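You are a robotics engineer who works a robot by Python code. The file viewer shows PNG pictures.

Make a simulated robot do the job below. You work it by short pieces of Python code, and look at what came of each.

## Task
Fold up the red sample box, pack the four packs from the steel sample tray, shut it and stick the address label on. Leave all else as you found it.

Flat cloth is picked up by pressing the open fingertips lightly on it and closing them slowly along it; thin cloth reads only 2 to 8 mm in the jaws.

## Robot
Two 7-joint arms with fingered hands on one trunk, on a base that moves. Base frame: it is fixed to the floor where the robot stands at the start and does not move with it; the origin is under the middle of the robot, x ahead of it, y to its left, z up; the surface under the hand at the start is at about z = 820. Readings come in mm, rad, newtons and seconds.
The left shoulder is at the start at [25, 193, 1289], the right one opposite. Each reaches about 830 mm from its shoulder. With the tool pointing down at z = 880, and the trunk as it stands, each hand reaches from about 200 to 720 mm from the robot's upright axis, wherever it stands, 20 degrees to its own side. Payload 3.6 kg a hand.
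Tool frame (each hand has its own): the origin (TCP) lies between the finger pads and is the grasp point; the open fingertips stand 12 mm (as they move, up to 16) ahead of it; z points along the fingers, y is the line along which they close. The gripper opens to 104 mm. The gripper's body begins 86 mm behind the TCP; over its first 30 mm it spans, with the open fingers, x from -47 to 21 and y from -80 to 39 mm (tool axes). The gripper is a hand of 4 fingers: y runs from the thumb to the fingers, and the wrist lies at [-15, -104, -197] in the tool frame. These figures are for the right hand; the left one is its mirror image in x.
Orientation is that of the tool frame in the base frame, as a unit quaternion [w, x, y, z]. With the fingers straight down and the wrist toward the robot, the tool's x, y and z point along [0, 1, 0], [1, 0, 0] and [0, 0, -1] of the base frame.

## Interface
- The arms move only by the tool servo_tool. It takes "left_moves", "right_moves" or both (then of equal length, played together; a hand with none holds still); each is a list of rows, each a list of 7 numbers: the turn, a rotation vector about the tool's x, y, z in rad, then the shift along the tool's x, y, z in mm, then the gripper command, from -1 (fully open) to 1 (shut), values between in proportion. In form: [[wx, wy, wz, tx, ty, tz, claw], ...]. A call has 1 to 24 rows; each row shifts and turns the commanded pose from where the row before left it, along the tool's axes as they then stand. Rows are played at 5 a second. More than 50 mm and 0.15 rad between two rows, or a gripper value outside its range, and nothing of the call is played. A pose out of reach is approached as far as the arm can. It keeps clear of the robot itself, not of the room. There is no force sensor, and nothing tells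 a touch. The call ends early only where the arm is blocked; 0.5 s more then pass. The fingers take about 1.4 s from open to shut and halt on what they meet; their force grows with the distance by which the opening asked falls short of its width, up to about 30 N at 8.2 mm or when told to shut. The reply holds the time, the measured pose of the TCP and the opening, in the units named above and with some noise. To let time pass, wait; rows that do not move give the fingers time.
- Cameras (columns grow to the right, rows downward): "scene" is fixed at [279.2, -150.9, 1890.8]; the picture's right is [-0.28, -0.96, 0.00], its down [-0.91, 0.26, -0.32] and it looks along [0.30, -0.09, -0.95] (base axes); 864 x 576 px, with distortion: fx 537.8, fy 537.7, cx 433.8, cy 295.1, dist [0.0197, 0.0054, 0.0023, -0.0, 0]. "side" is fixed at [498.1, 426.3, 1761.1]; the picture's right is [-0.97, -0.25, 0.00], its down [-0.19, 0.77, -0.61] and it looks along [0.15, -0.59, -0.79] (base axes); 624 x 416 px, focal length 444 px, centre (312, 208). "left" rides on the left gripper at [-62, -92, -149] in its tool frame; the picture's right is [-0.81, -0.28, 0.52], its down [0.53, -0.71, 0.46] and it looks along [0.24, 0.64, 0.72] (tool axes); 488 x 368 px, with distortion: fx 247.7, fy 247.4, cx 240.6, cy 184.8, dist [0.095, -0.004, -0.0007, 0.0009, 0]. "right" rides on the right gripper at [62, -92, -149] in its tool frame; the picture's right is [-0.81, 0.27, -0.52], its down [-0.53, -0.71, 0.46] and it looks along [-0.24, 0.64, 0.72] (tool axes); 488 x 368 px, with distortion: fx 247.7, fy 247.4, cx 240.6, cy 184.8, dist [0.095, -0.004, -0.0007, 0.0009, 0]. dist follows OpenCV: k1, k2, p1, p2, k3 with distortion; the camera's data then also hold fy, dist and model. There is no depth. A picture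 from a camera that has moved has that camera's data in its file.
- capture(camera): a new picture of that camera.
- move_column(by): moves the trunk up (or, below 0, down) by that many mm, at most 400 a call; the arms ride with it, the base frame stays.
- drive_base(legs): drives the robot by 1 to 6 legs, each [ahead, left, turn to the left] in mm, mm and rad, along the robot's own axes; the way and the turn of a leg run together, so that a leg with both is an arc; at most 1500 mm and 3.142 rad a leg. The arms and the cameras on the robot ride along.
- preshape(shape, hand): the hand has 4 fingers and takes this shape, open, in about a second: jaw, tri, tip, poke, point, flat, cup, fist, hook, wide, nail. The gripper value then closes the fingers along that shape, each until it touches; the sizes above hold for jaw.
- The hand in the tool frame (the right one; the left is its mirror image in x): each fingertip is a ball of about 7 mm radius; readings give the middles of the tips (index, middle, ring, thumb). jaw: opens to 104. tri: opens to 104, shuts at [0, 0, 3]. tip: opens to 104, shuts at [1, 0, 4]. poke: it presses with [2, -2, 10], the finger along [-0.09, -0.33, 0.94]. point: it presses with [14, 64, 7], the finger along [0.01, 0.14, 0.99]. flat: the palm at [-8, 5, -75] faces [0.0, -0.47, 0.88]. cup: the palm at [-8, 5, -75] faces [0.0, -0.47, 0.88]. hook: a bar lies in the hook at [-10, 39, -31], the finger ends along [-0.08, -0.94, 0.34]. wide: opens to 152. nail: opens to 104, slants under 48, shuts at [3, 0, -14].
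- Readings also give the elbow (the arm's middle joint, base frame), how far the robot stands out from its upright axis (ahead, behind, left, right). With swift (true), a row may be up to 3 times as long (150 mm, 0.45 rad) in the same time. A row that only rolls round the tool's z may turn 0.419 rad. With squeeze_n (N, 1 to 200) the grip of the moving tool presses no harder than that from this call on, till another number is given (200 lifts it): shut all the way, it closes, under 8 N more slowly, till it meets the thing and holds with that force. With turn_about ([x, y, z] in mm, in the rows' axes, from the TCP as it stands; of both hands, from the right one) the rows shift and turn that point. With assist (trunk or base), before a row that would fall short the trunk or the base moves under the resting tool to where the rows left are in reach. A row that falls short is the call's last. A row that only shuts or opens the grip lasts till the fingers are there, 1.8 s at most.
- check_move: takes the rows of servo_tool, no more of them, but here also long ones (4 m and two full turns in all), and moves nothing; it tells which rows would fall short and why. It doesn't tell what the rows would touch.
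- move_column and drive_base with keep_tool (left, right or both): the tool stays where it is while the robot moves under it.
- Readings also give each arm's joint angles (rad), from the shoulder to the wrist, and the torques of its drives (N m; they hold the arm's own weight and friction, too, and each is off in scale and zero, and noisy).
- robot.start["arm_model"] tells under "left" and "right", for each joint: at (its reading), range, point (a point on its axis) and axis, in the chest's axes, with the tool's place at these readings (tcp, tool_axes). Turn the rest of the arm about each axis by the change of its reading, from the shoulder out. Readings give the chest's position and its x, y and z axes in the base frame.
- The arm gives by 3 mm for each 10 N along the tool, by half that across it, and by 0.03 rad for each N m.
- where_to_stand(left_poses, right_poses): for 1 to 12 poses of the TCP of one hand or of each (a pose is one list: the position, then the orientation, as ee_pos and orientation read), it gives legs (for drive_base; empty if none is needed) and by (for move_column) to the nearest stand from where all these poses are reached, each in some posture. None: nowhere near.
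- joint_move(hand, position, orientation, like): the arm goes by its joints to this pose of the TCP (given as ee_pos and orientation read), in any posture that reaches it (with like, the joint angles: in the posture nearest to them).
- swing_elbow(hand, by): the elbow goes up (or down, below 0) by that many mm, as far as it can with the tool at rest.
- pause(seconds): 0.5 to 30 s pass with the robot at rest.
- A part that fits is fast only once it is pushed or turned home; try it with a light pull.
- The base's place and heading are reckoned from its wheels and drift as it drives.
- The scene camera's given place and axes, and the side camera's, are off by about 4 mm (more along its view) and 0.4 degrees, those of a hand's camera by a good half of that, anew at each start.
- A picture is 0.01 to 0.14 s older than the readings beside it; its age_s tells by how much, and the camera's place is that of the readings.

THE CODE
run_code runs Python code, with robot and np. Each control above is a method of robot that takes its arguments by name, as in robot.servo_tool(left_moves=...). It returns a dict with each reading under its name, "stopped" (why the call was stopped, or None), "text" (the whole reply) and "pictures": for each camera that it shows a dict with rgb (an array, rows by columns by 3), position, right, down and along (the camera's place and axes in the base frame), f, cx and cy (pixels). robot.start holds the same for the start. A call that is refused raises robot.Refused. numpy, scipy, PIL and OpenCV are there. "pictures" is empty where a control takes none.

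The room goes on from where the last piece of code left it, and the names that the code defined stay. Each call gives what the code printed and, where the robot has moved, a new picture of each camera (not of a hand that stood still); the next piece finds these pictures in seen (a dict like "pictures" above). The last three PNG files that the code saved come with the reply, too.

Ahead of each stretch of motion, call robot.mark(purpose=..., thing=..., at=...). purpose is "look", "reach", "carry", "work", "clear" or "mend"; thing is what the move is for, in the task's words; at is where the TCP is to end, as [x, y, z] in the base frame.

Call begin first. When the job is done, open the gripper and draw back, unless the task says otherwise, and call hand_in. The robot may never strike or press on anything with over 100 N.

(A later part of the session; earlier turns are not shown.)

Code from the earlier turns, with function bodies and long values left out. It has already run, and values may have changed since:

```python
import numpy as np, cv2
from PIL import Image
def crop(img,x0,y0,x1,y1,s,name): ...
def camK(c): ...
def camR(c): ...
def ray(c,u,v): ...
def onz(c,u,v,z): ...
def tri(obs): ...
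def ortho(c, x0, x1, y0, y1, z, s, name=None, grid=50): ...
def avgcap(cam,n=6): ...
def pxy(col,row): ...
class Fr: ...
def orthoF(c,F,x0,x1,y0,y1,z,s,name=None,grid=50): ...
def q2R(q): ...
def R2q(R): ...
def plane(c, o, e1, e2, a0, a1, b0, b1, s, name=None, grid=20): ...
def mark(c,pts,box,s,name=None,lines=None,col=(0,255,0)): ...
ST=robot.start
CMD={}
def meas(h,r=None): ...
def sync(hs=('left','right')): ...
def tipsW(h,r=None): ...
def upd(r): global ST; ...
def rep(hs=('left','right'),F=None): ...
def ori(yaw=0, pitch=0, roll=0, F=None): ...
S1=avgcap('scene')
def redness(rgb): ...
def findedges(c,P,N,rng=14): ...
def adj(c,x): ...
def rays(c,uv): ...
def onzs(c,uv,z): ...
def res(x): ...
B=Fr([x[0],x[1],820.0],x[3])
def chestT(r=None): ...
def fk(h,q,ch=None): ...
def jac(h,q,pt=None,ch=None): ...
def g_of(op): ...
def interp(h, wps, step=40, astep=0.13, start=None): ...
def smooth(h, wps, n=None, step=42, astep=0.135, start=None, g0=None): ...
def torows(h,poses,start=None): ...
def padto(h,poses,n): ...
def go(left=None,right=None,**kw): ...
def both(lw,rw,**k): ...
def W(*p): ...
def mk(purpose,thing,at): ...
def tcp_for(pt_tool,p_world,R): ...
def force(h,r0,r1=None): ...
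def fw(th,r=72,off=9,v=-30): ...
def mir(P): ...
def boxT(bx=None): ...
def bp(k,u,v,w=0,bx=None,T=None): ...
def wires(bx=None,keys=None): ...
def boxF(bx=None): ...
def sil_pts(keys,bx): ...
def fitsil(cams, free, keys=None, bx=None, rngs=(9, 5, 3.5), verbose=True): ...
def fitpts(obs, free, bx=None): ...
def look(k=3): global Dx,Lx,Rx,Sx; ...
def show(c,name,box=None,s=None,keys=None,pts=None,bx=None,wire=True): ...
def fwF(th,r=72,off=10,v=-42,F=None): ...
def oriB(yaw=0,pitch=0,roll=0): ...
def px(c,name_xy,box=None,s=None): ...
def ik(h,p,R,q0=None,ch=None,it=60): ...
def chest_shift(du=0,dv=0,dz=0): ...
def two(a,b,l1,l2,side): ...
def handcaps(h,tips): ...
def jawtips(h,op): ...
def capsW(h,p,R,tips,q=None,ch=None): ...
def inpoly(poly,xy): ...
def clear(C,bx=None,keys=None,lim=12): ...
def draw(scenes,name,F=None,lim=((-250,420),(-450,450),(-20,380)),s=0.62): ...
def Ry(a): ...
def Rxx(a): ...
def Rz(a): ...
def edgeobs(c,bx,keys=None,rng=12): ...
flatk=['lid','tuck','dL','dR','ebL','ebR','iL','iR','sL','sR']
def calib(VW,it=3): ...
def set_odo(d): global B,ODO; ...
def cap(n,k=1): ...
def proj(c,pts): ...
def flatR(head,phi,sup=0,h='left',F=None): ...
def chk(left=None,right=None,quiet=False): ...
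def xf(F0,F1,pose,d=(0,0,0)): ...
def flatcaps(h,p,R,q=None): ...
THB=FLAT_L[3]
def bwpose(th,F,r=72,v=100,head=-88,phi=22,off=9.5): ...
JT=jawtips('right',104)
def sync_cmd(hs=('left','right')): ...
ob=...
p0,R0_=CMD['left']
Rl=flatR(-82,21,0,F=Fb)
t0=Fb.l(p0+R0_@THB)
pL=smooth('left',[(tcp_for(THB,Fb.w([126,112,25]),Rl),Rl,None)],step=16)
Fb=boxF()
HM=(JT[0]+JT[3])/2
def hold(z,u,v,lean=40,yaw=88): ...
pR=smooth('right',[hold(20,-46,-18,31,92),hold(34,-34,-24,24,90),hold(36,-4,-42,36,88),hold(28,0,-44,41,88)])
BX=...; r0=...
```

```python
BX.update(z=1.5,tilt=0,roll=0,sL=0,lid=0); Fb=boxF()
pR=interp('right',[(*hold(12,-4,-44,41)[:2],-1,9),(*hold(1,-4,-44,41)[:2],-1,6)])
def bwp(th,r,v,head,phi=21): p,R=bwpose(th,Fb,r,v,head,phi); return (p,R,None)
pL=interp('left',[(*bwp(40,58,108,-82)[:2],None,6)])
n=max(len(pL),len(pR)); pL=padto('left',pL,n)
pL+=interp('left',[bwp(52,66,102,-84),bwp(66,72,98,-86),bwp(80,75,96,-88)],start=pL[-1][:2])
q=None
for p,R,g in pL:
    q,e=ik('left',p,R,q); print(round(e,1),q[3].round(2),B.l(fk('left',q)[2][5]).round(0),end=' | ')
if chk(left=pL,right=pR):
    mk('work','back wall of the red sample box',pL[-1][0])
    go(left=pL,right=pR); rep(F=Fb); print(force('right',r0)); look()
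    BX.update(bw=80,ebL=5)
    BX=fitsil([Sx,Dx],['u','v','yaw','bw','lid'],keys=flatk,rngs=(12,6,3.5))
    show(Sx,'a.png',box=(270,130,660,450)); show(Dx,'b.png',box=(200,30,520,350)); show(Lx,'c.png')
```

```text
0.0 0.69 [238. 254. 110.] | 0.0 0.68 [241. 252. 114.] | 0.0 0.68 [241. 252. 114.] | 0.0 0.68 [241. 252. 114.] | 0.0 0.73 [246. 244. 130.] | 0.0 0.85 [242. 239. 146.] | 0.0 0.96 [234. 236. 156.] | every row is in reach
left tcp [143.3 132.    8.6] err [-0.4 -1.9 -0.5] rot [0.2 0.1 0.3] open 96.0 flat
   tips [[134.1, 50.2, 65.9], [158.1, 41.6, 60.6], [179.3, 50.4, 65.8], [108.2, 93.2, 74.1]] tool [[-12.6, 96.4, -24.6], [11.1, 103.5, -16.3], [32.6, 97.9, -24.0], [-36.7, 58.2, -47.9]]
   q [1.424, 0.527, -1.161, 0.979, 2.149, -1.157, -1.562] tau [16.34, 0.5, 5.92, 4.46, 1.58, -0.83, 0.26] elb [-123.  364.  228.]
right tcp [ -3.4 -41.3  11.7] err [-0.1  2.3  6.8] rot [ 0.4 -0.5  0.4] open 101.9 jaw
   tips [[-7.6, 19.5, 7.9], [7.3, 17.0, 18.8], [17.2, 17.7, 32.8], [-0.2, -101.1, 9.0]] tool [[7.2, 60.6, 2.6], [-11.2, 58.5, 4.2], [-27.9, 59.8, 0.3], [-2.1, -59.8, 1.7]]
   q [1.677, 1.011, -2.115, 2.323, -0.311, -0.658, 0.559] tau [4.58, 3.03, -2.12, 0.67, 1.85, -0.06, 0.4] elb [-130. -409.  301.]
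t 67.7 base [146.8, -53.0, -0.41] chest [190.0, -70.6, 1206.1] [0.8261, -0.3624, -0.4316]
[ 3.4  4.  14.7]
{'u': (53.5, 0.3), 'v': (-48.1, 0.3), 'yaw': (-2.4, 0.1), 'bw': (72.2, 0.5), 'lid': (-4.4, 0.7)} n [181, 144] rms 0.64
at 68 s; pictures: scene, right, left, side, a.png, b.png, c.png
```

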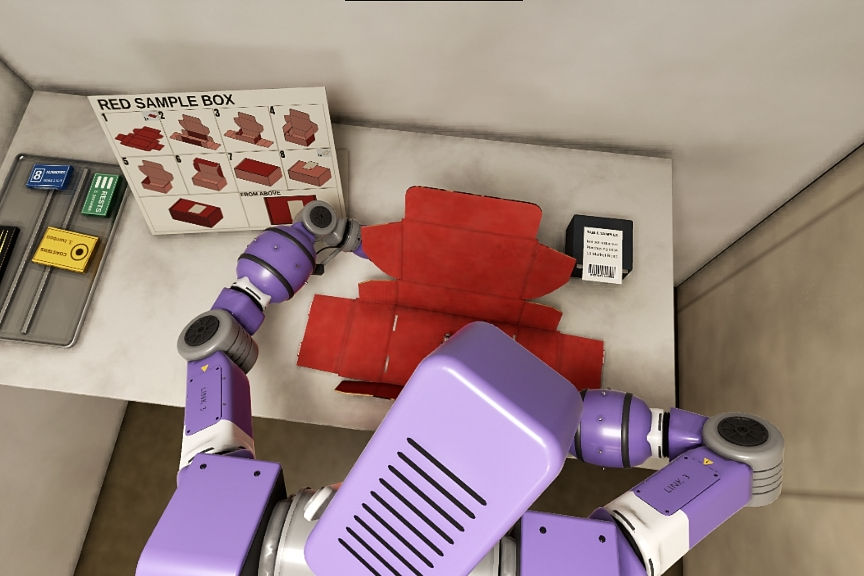

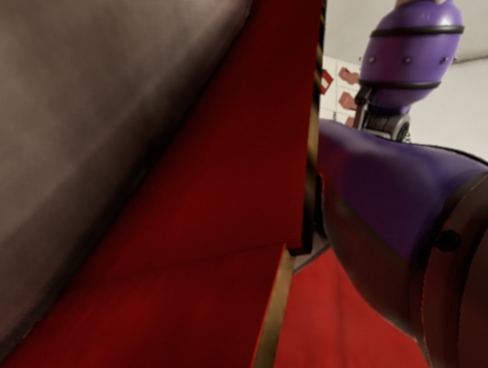

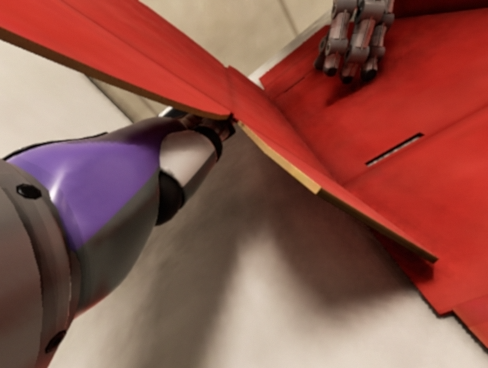

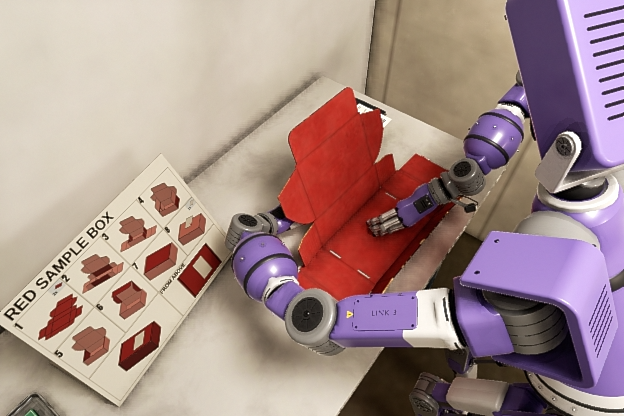

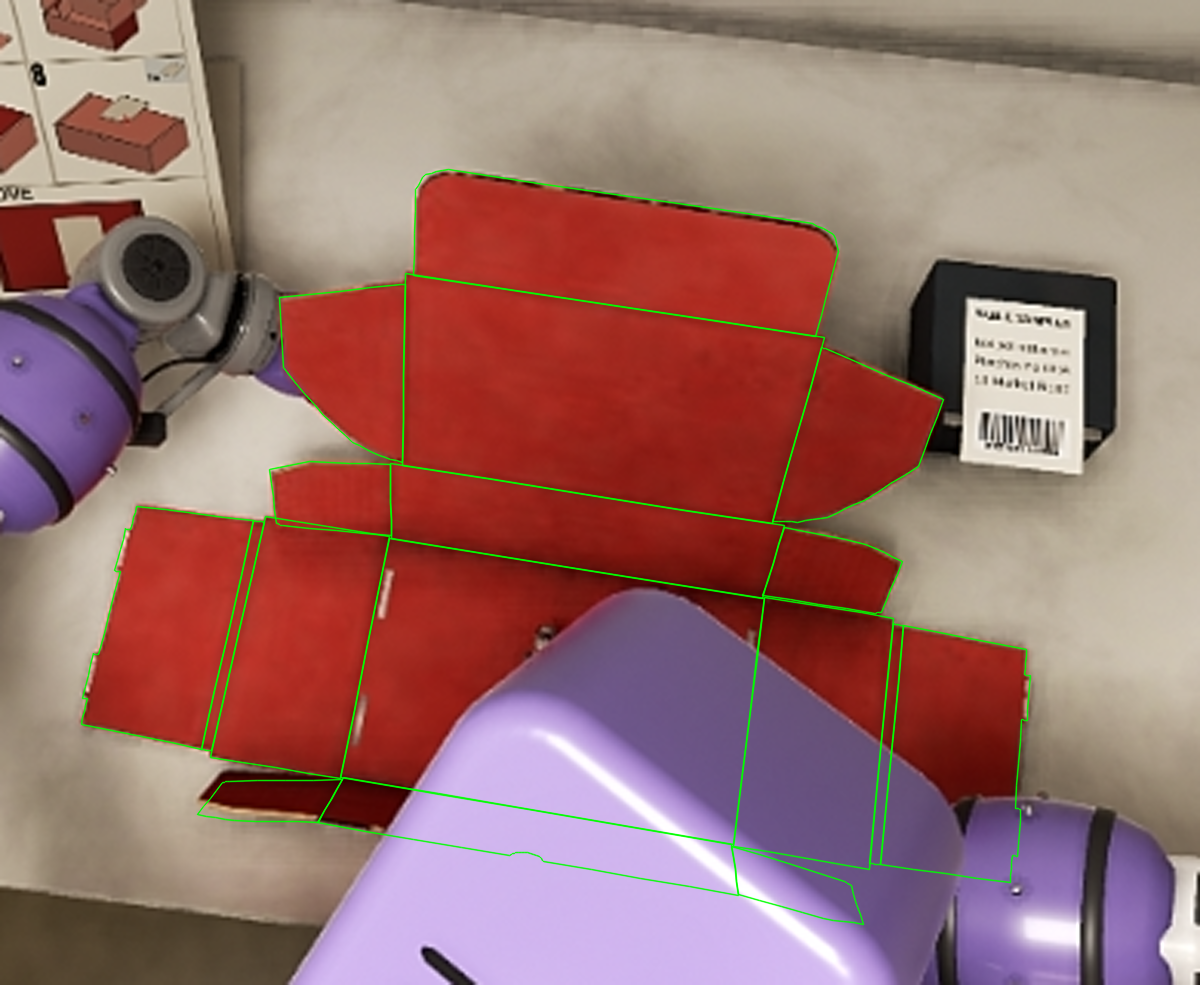

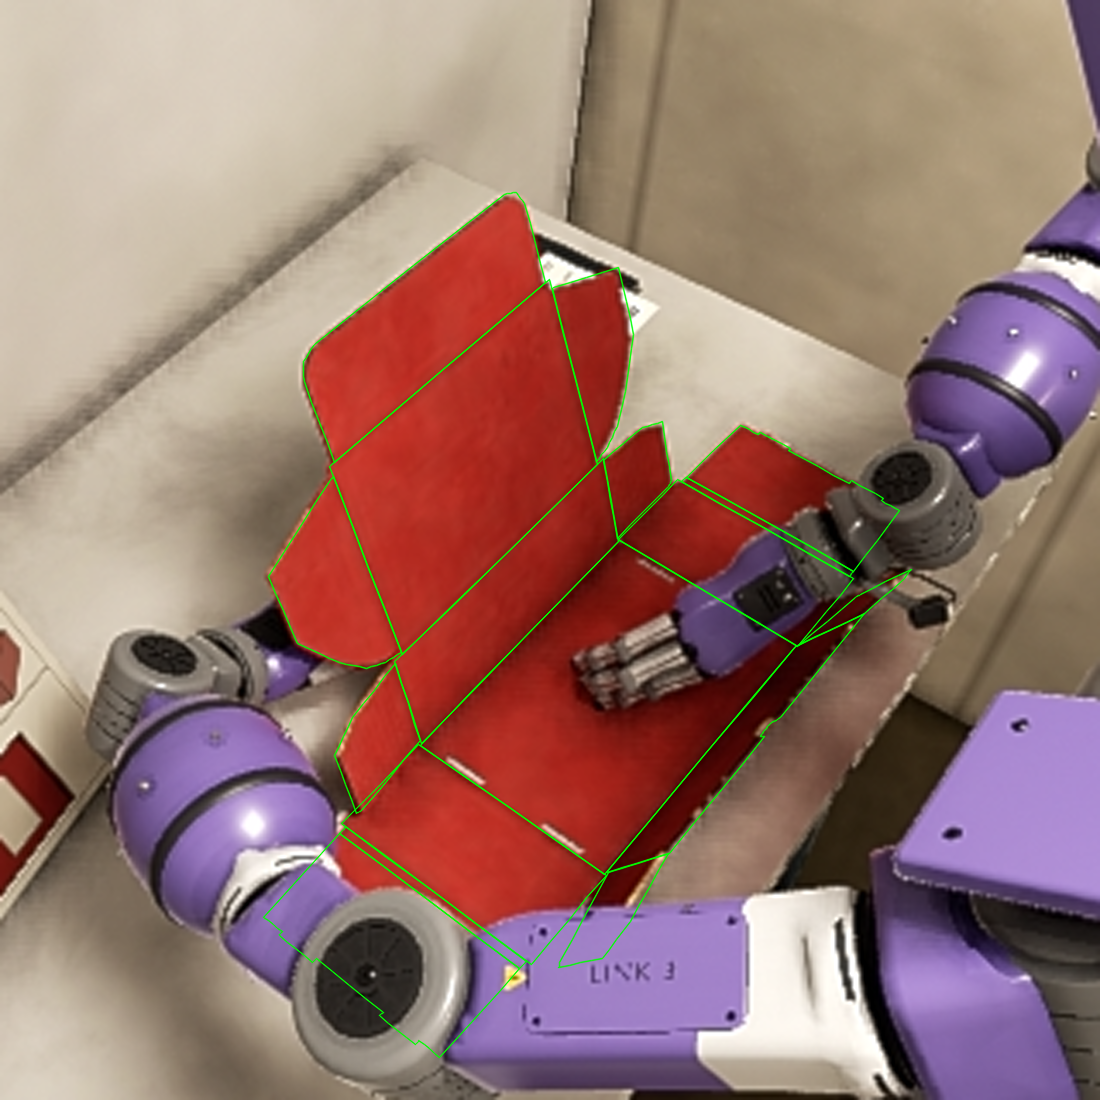

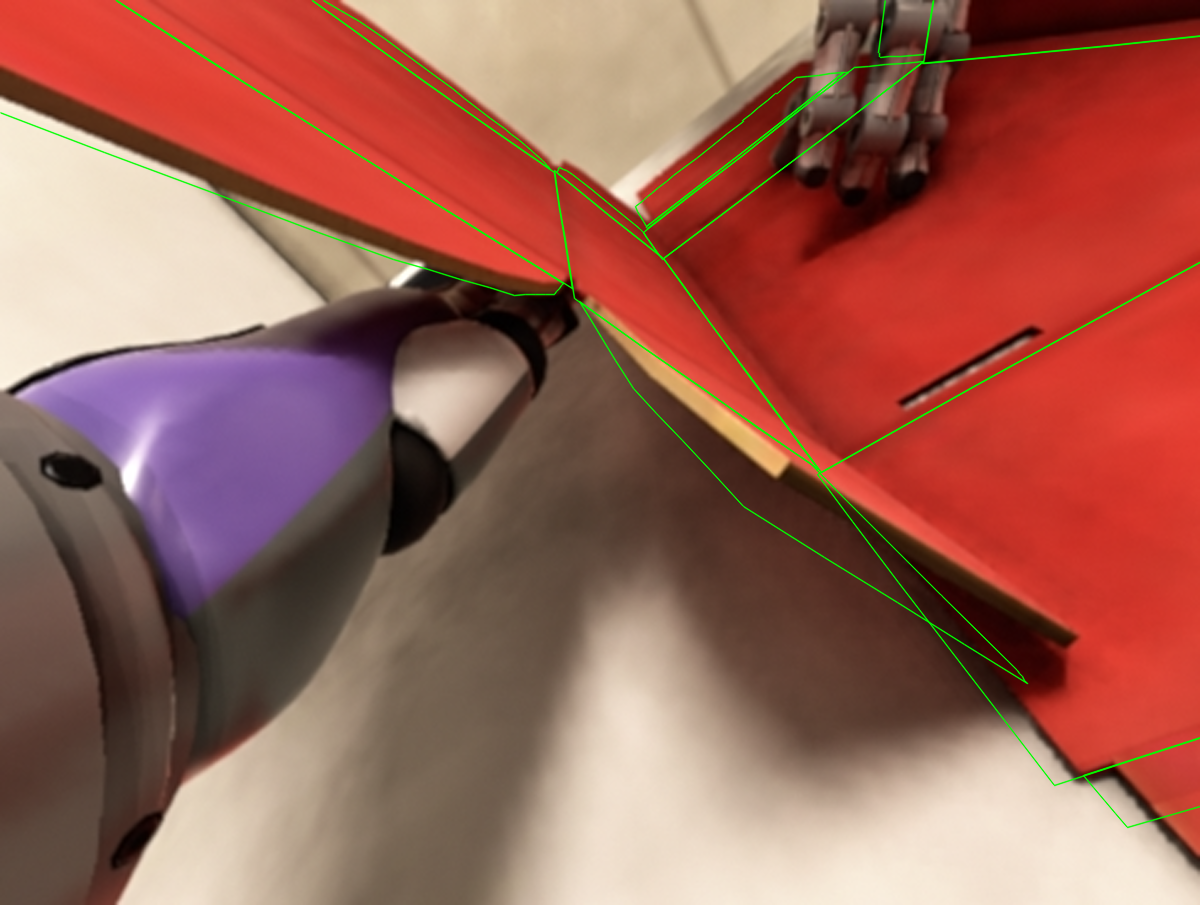

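```python
Fold=Fb; pR=interp('right',[(*hold(-1,-4,-44,38.5)[:2],-1,6)])
Fb=boxF(); print(Fb.l(tipsW('left'))[3])
pL=padto('left',[],1)+interp('left',[bwp(86,75,88,-90),bwp(98,75,86,-90),bwp(110,75,84,-90),bwp(121,75,83,-90)])
if chk(left=pL,right=pR):
    mk('work','back wall of the red sample box',pL[-1][0])
    go(left=pL,right=pR); rep(F=Fb); print(force('right',r0)); look()
    BX.update(bw=113,lid=0,ebL=-5,ebR=-5)
    BX=fitsil([Sx,Dx],['u','v','yaw','bw','lid'],keys=flatk,rngs=(12,6,3.5))
    show(Sx,'a.png',box=(270,130,660,450)); show(Dx,'b.png',box=(200,30,520,350)); show(Lx,'c.png')
```

```text
[115.194  84.338  74.115]
every row is in reach
left tcp [ 92.9 119.6   9.6] err [0.7 0.2 3.6] rot [-0.5  0.5  0.5] open 96.0 flat
   tips [[81.5, 38.8, 67.9], [105.2, 29.4, 62.6], [126.7, 37.6, 67.5], [55.8, 83.6, 75.4]] tool [[-12.6, 96.4, -24.6], [11.1, 103.5, -16.3], [32.6, 97.9, -24.0], [-37.9, 57.2, -47.8]]
   q [1.304, 0.707, -1.148, 1.354, 2.107, -1.014, -1.429] tau [11.21, 1.62, 4.06, 4.59, 0.7, -1.04, -0.26] elb [-143.  411.  221.]
right tcp [ -2.7 -43.6  12.6] err [-1.1  4.3  9.8] rot [ 0.7 -0.8  1.1] open 101.6 jaw
   tips [[-4.8, 16.7, 10.2], [9.9, 14.3, 19.5], [20.4, 14.7, 33.2], [-3.0, -103.2, 9.5]] tool [[6.2, 60.0, 2.1], [-11.2, 58.5, 4.2], [-27.9, 59.8, 0.3], [-0.9, -59.7, 0.7]]
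   q [1.716, 1.009, -2.126, 2.318, -0.241, -0.618, 0.548] tau [2.4, 2.76, -4.2, -0.96, 2.43, -0.26, 0.66] elb [-141. -407.  307.]
t 69.2 base [146.8, -53.0, -0.41] chest [189.6, -70.4, 1206.1] [0.8262, -0.3625, -0.4313]
[ 2.1  2.8 23.2]
{'u': (52.5, 0.3), 'v': (-48.5, 0.5), 'yaw': (-2.6, 0.1), 'bw': (111.4, 0.3), 'lid': (0.2, 0.5)} n [122, 222] rms 0.91
at 69 s; pictures: scene, left, side, a.png, b.png, c.png
```

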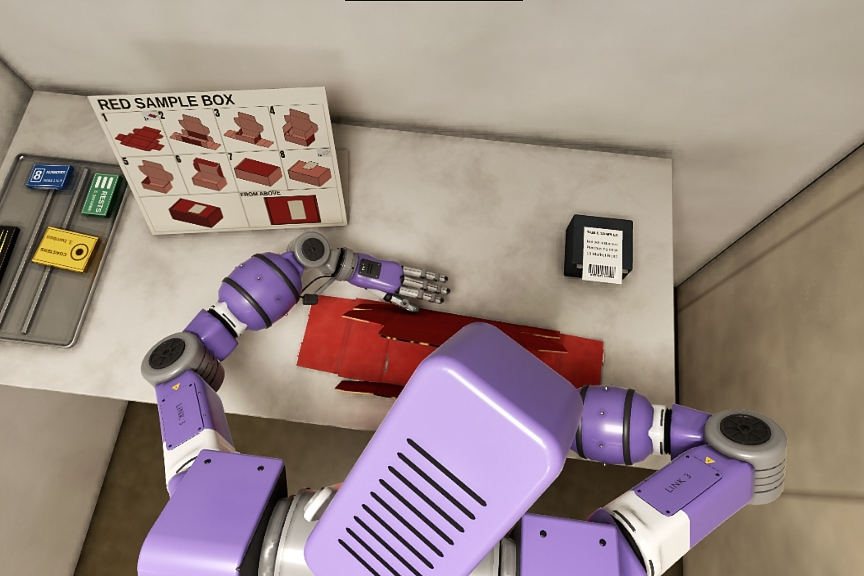

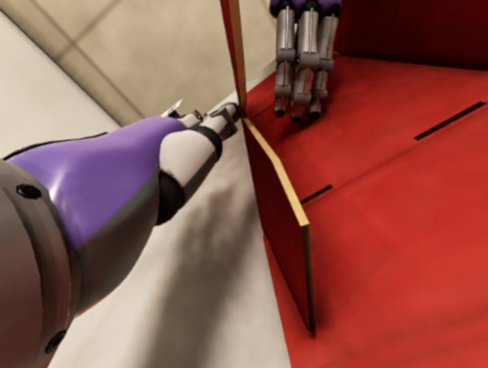

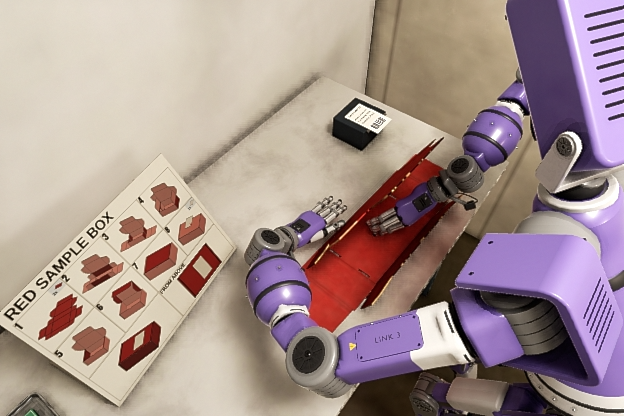

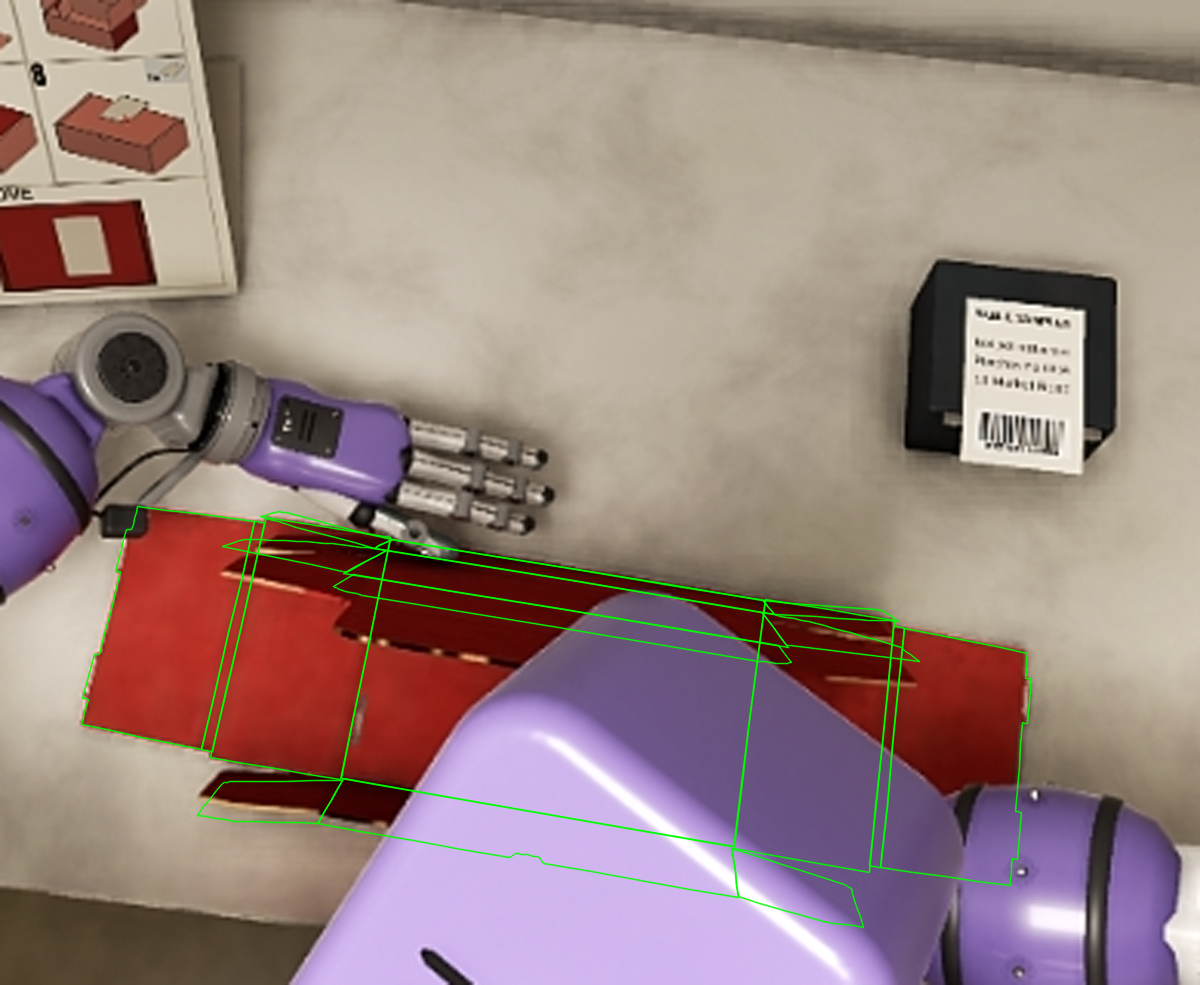

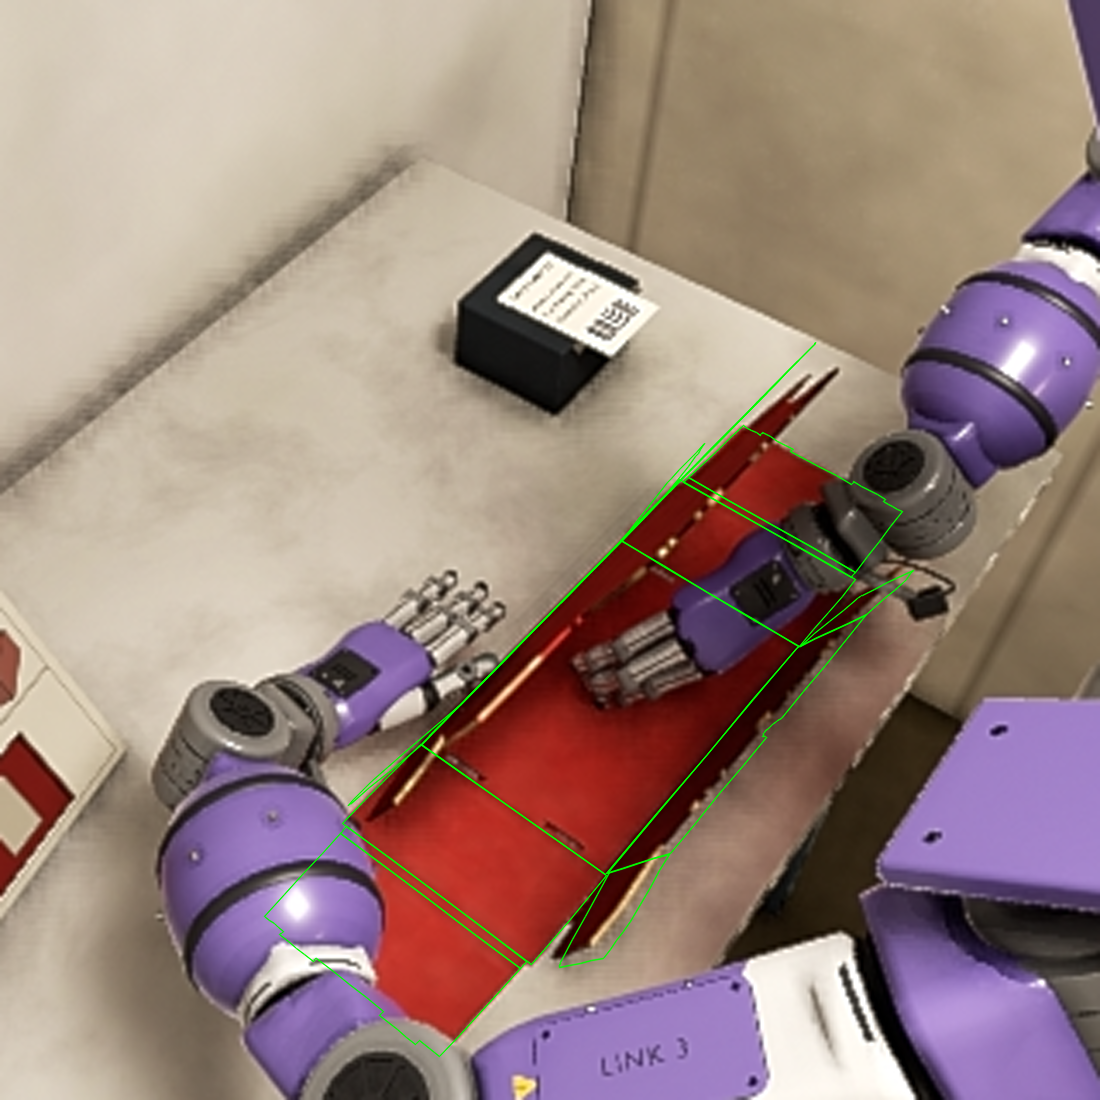

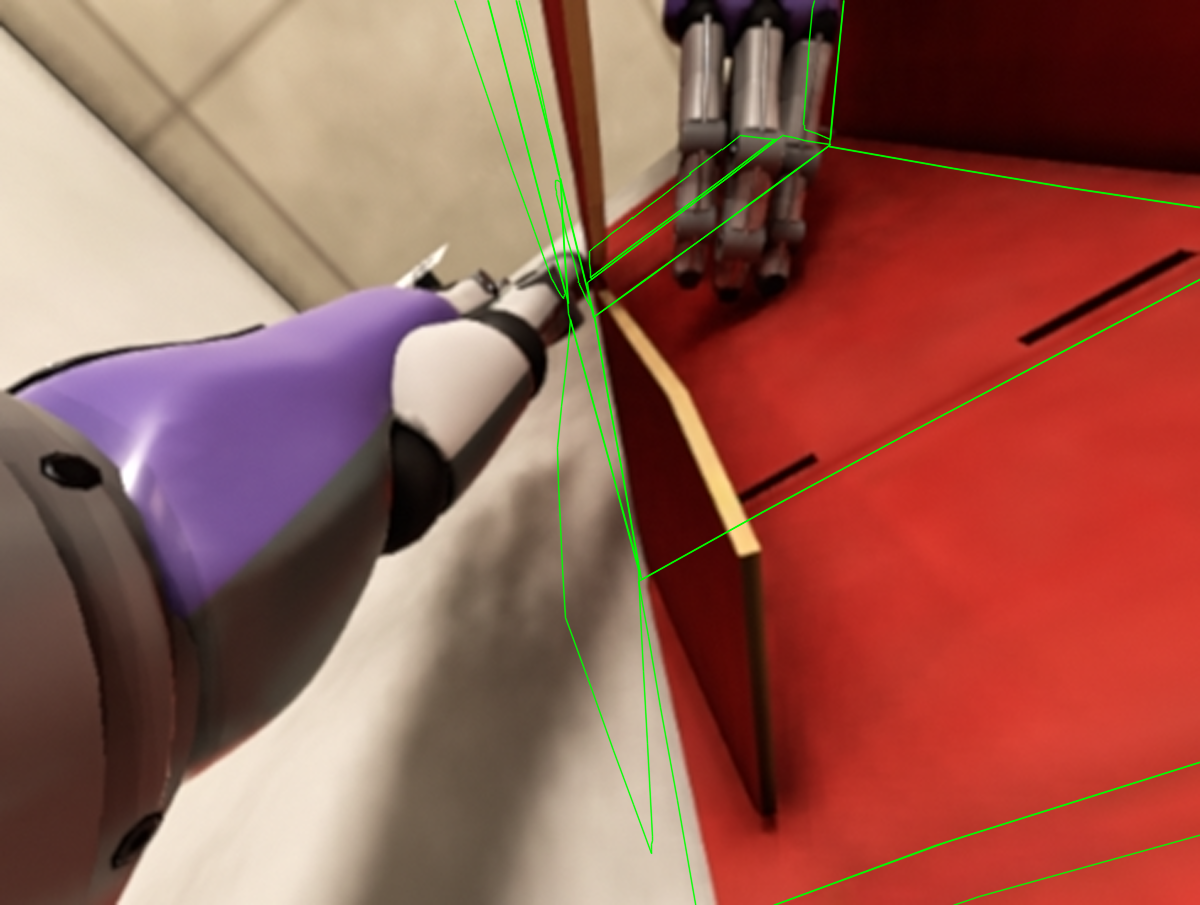

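```python
def holdF(F,z,u,v,lean=40,yaw=88):
    R=ori(yaw,3*lean/40,-lean,F); return (tcp_for(HM,F.w([u,v,z]),R),R,-1)
pR=interp('right',[holdF(Fold,0,-6,-44,43),holdF(Fold,2,-8,-44,48)])
pL=interp('left',[bwp(126,74,83,-90),bwp(132,73,82,-90),bwp(139,72,82,-90),bwp(146,71,82,-90)])
if chk(left=pL,right=pR):
    mk('work','back wall of the red sample box',pL[-1][0])
    go(left=pL,right=pR); rep(F=Fb); print(force('right',r0)); look()
    BX.update(bw=140,lid=-5,ebL=-20,ebR=-20)
    show(Sx,'a.png',box=(270,130,660,450)); show(Dx,'b.png',box=(200,30,520,350)); show(Lx,'c.png')
```

```text
every row is in reach
left tcp [ 68.6 119.  -11.4] err [-0.4  0.6  4.2] rot [-1.   0.8  0.2] open 96.0 flat
   tips [[57.1, 38.9, 47.7], [80.7, 29.2, 42.4], [102.3, 37.4, 47.1], [29.4, 84.0, 56.6]] tool [[-12.6, 96.4, -24.6], [11.1, 103.5, -16.3], [32.6, 97.9, -24.0], [-40.3, 57.7, -49.4]]
   q [1.246, 0.744, -1.173, 1.412, 2.126, -0.958, -1.466] tau [9.22, 1.78, 2.65, 3.94, -0.38, -0.68, -0.37] elb [-163.  418.  214.]
right tcp [ -5.2 -45.7  13.6] err [1.1 2.1 7.7] rot [-0.2 -0.9  0.8] open 101.9 jaw
   tips [[-5.8, 11.5, 9.1], [6.2, 12.4, 21.5], [14.2, 13.0, 36.7], [-5.3, -105.4, 7.8]] tool [[6.0, 56.9, 3.3], [-11.2, 58.5, 4.2], [-27.9, 59.8, 0.3], [2.1, -59.9, 2.9]]
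   q [1.562, 1.018, -2.08, 2.334, -0.506, -0.738, 0.552] tau [2.5, 3.77, -1.83, 1.17, 1.97, 0.36, 0.74] elb [-156. -409.  283.]
t 70.5 base [146.8, -53.0, -0.41] chest [188.9, -70.3, 1206.5] [0.8266, -0.3627, -0.4302]
[ 6.7  5.3 12. ]
at 70 s; pictures: scene, right, left, side, a.png, b.png, c.png
```

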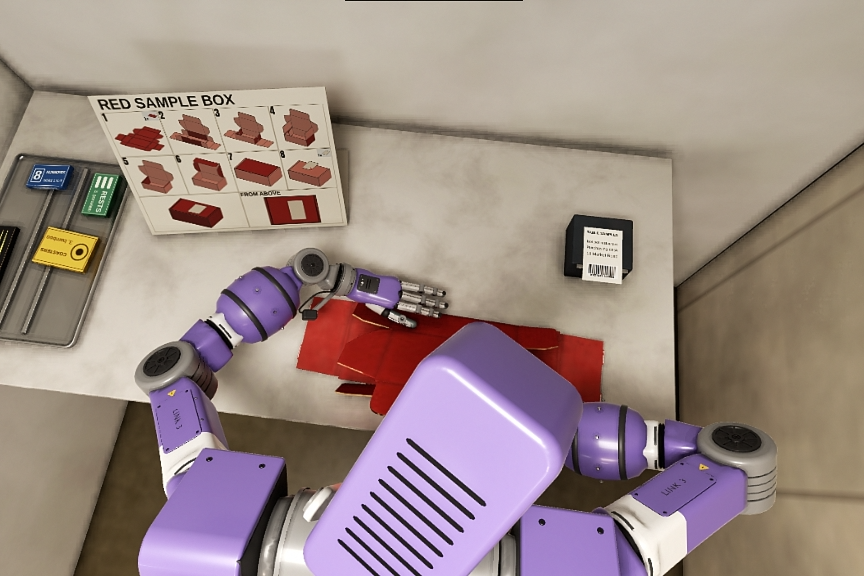

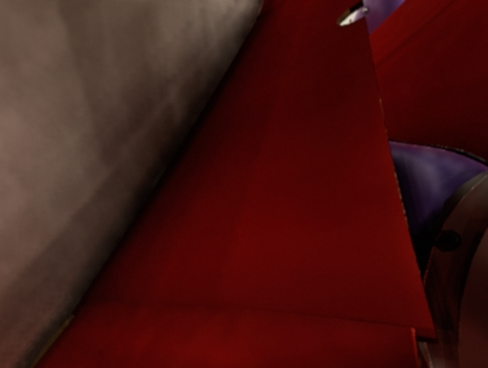

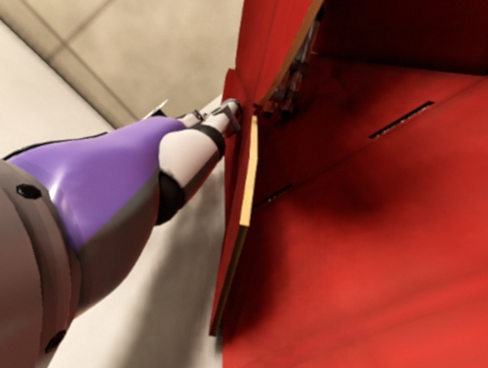

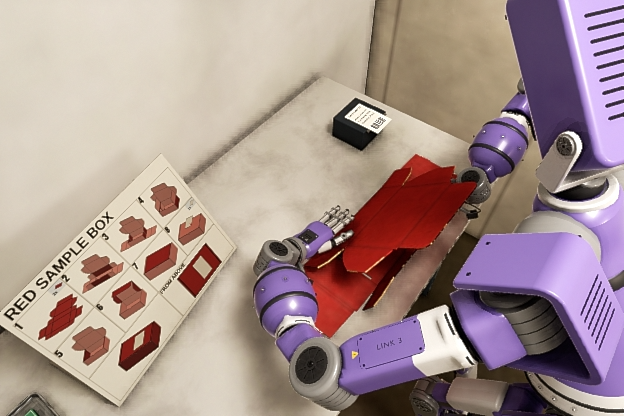

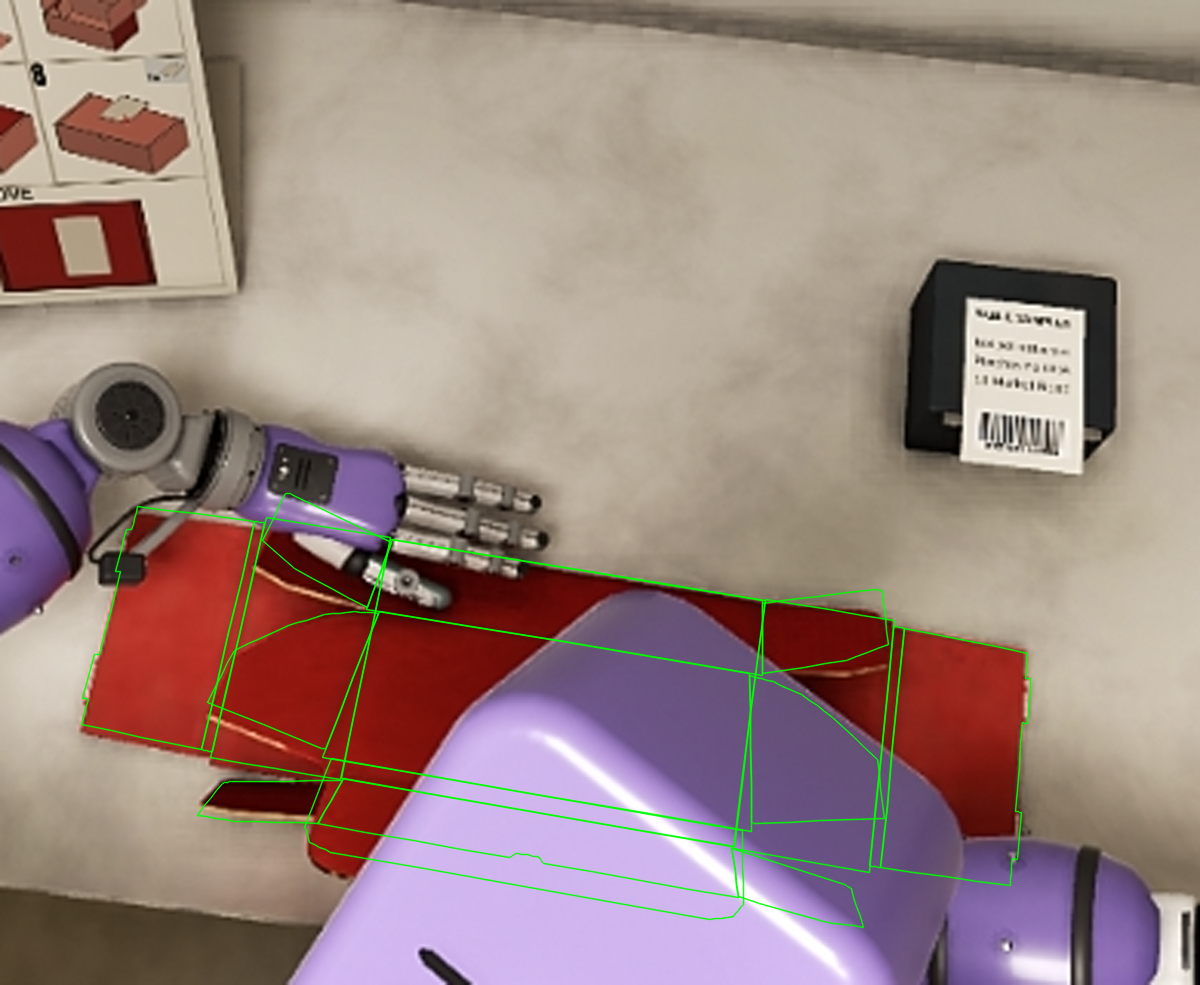

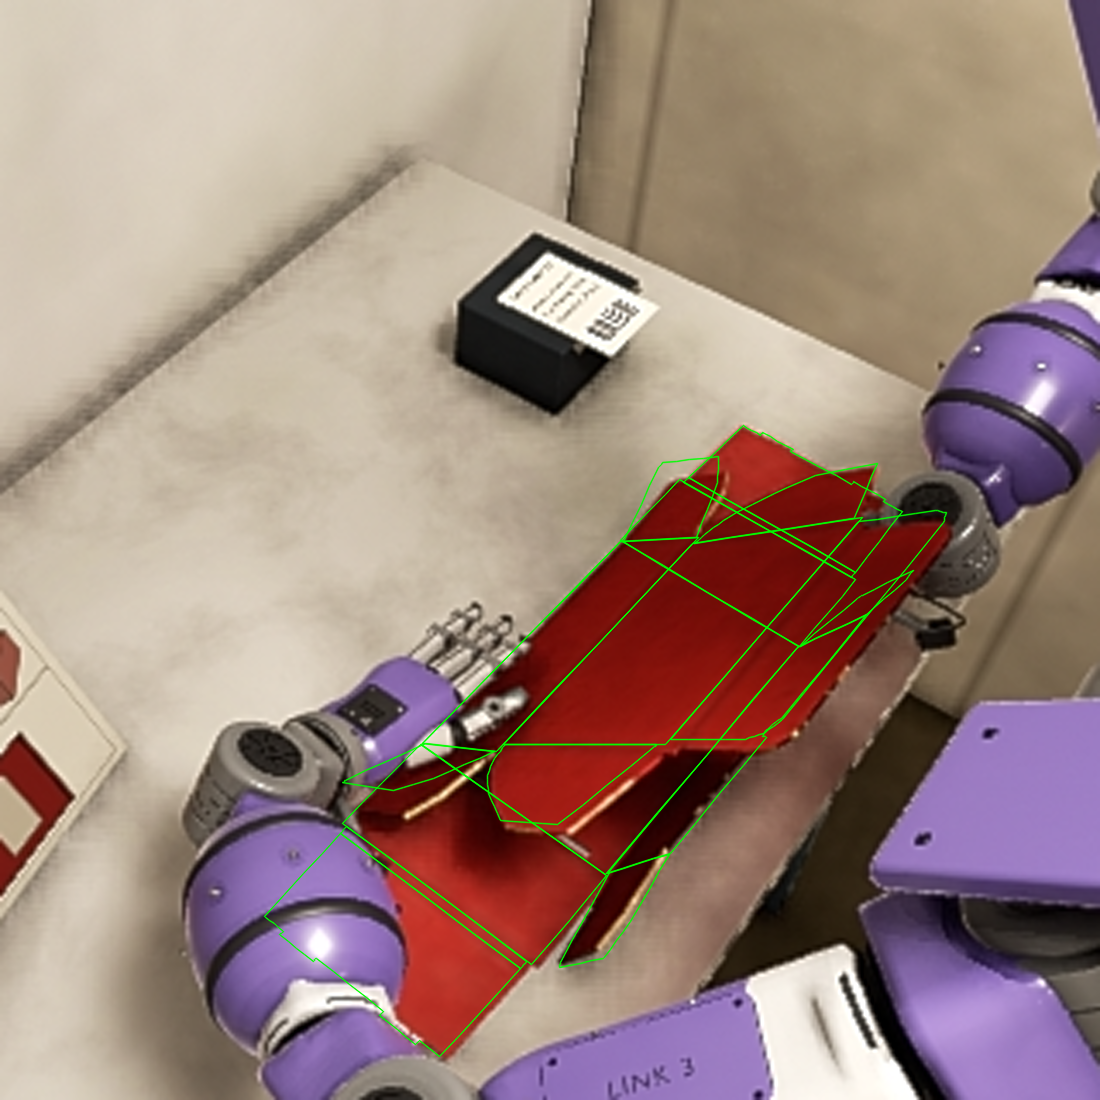

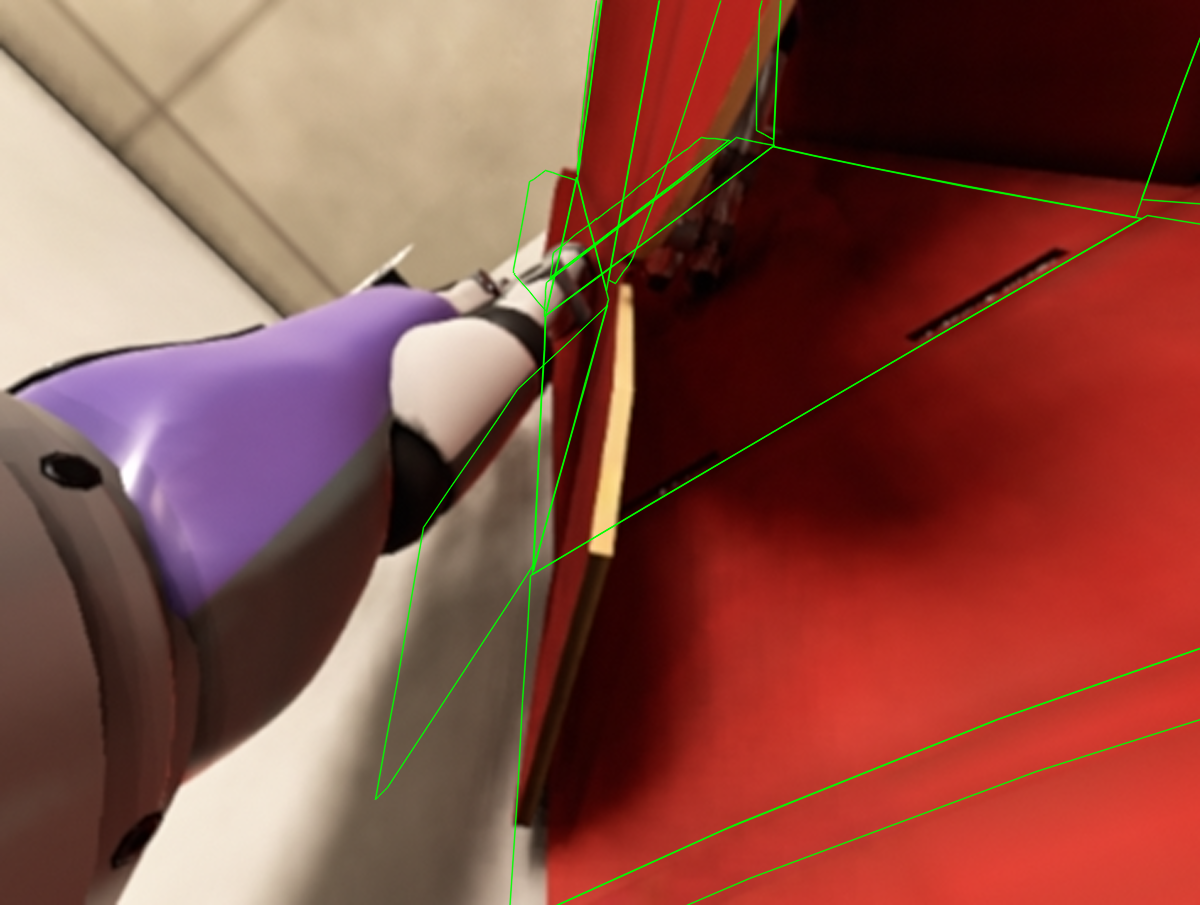

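```python
pL=interp('left',[bwp(153,70,82,-90)])
mk('work','back wall of the red sample box',pL[-1][0])
go(left=pL); rep(['left'],Fb); Sm=cap('scene'); Lm=cap('left')
pL=interp('left',[bwp(th,75,v,-90) for th,v in ((138,83),(118,84),(98,88),(80,95))]+[bwp(64,75,104,-88)])
pR=interp('right',[holdF(Fold,1,-8,-44,47),holdF(Fold,2,-6,-44,42),holdF(Fold,3,-4,-44,36)])
if chk(left=pL,right=pR):
    go(left=pL,right=pR); rep(F=Fb); look()
    BX.update(bw=72,lid=-3,ebL=0,ebR=0)
    BX=fitsil([Sx,Dx],['u','v','yaw','bw','lid','tuck','dL','dR'],keys=flatk,rngs=(12,6,3.5))
    show(Sx,'a.png',box=(270,130,660,450)); show(Dx,'b.png',box=(200,30,520,350)); show(Lx,'c.png')
```

```text
left tcp [ 65.3 118.5 -15.2] err [0.8 0.1 7.7] rot [-1.3  1.   0.5] open 96.0 flat
   tips [[54.4, 38.6, 44.4], [78.1, 29.1, 39.0], [99.6, 37.4, 43.6], [30.5, 82.0, 53.9]] tool [[-12.6, 96.4, -24.6], [11.1, 103.5, -16.3], [32.6, 97.9, -24.0], [-36.3, 59.5, -49.6]]
   q [1.23, 0.744, -1.166, 1.408, 2.131, -0.955, -1.478] tau [8.16, 3.04, -0.1, 3.49, -1.43, -0.99, -0.58] elb [-162.  419.  210.]
t 71.2 base [146.8, -53.0, -0.41] chest [188.8, -70.4, 1206.5] [0.8266, -0.3628, -0.4302]
every row is in reach
left tcp [162.1 141.6   0.1] err [-0.7 -0.2  0. ] rot [-0.1 -0.   0.1] open 96.0 flat
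   tips [[152.5, 60.1, 57.7], [176.5, 51.4, 52.5], [197.7, 60.2, 57.7], [122.2, 103.7, 65.1]] tool [[-12.6, 96.4, -24.6], [11.1, 103.5, -16.3], [32.6, 97.9, -24.0], [-41.2, 57.4, -47.6]]
   q [1.414, 0.515, -1.131, 0.885, 2.155, -1.183, -1.618] tau [17.06, 1.57, 4.96, 4.08, 1.01, -0.06, 0.12] elb [-102.  362.  226.]
right tcp [ -2.6 -45.6  11.6] err [-1.1  2.3  4.8] rot [-0.8 -0.6  0.4] open 103.6 jaw
   tips [[-2.8, 13.5, 7.2], [11.3, 12.3, 16.4], [22.4, 12.8, 29.5], [-3.7, -105.3, 7.9]] tool [[5.6, 58.9, 3.1], [-11.2, 58.5, 4.2], [-27.9, 59.8, 0.3], [0.3, -59.8, 2.5]]
   q [1.761, 0.99, -2.147, 2.321, -0.136, -0.634, 0.522] tau [5.46, 2.58, -0.14, 0.83, 0.96, 0.17, 0.54] elb [-136. -404.  315.]
t 73.4 base [146.8, -53.0, -0.41] chest [188.6, -70.5, 1206.8] [0.8269, -0.3627, -0.4298]
{'u': (50.3, 0.3), 'v': (-48.1, 0.3), 'yaw': (-2.0, 0.1), 'bw': (60.5, 0.7), 'lid': (-0.8, 1.1), 'tuck': (3.3, 1.6), 'dL': (5.8, 2.0), 'dR': (0.5, 1.2)} n [188, 149] rms 0.53
at 74 s; pictures: scene, right, left, side, a.png, b.png, c.png
```

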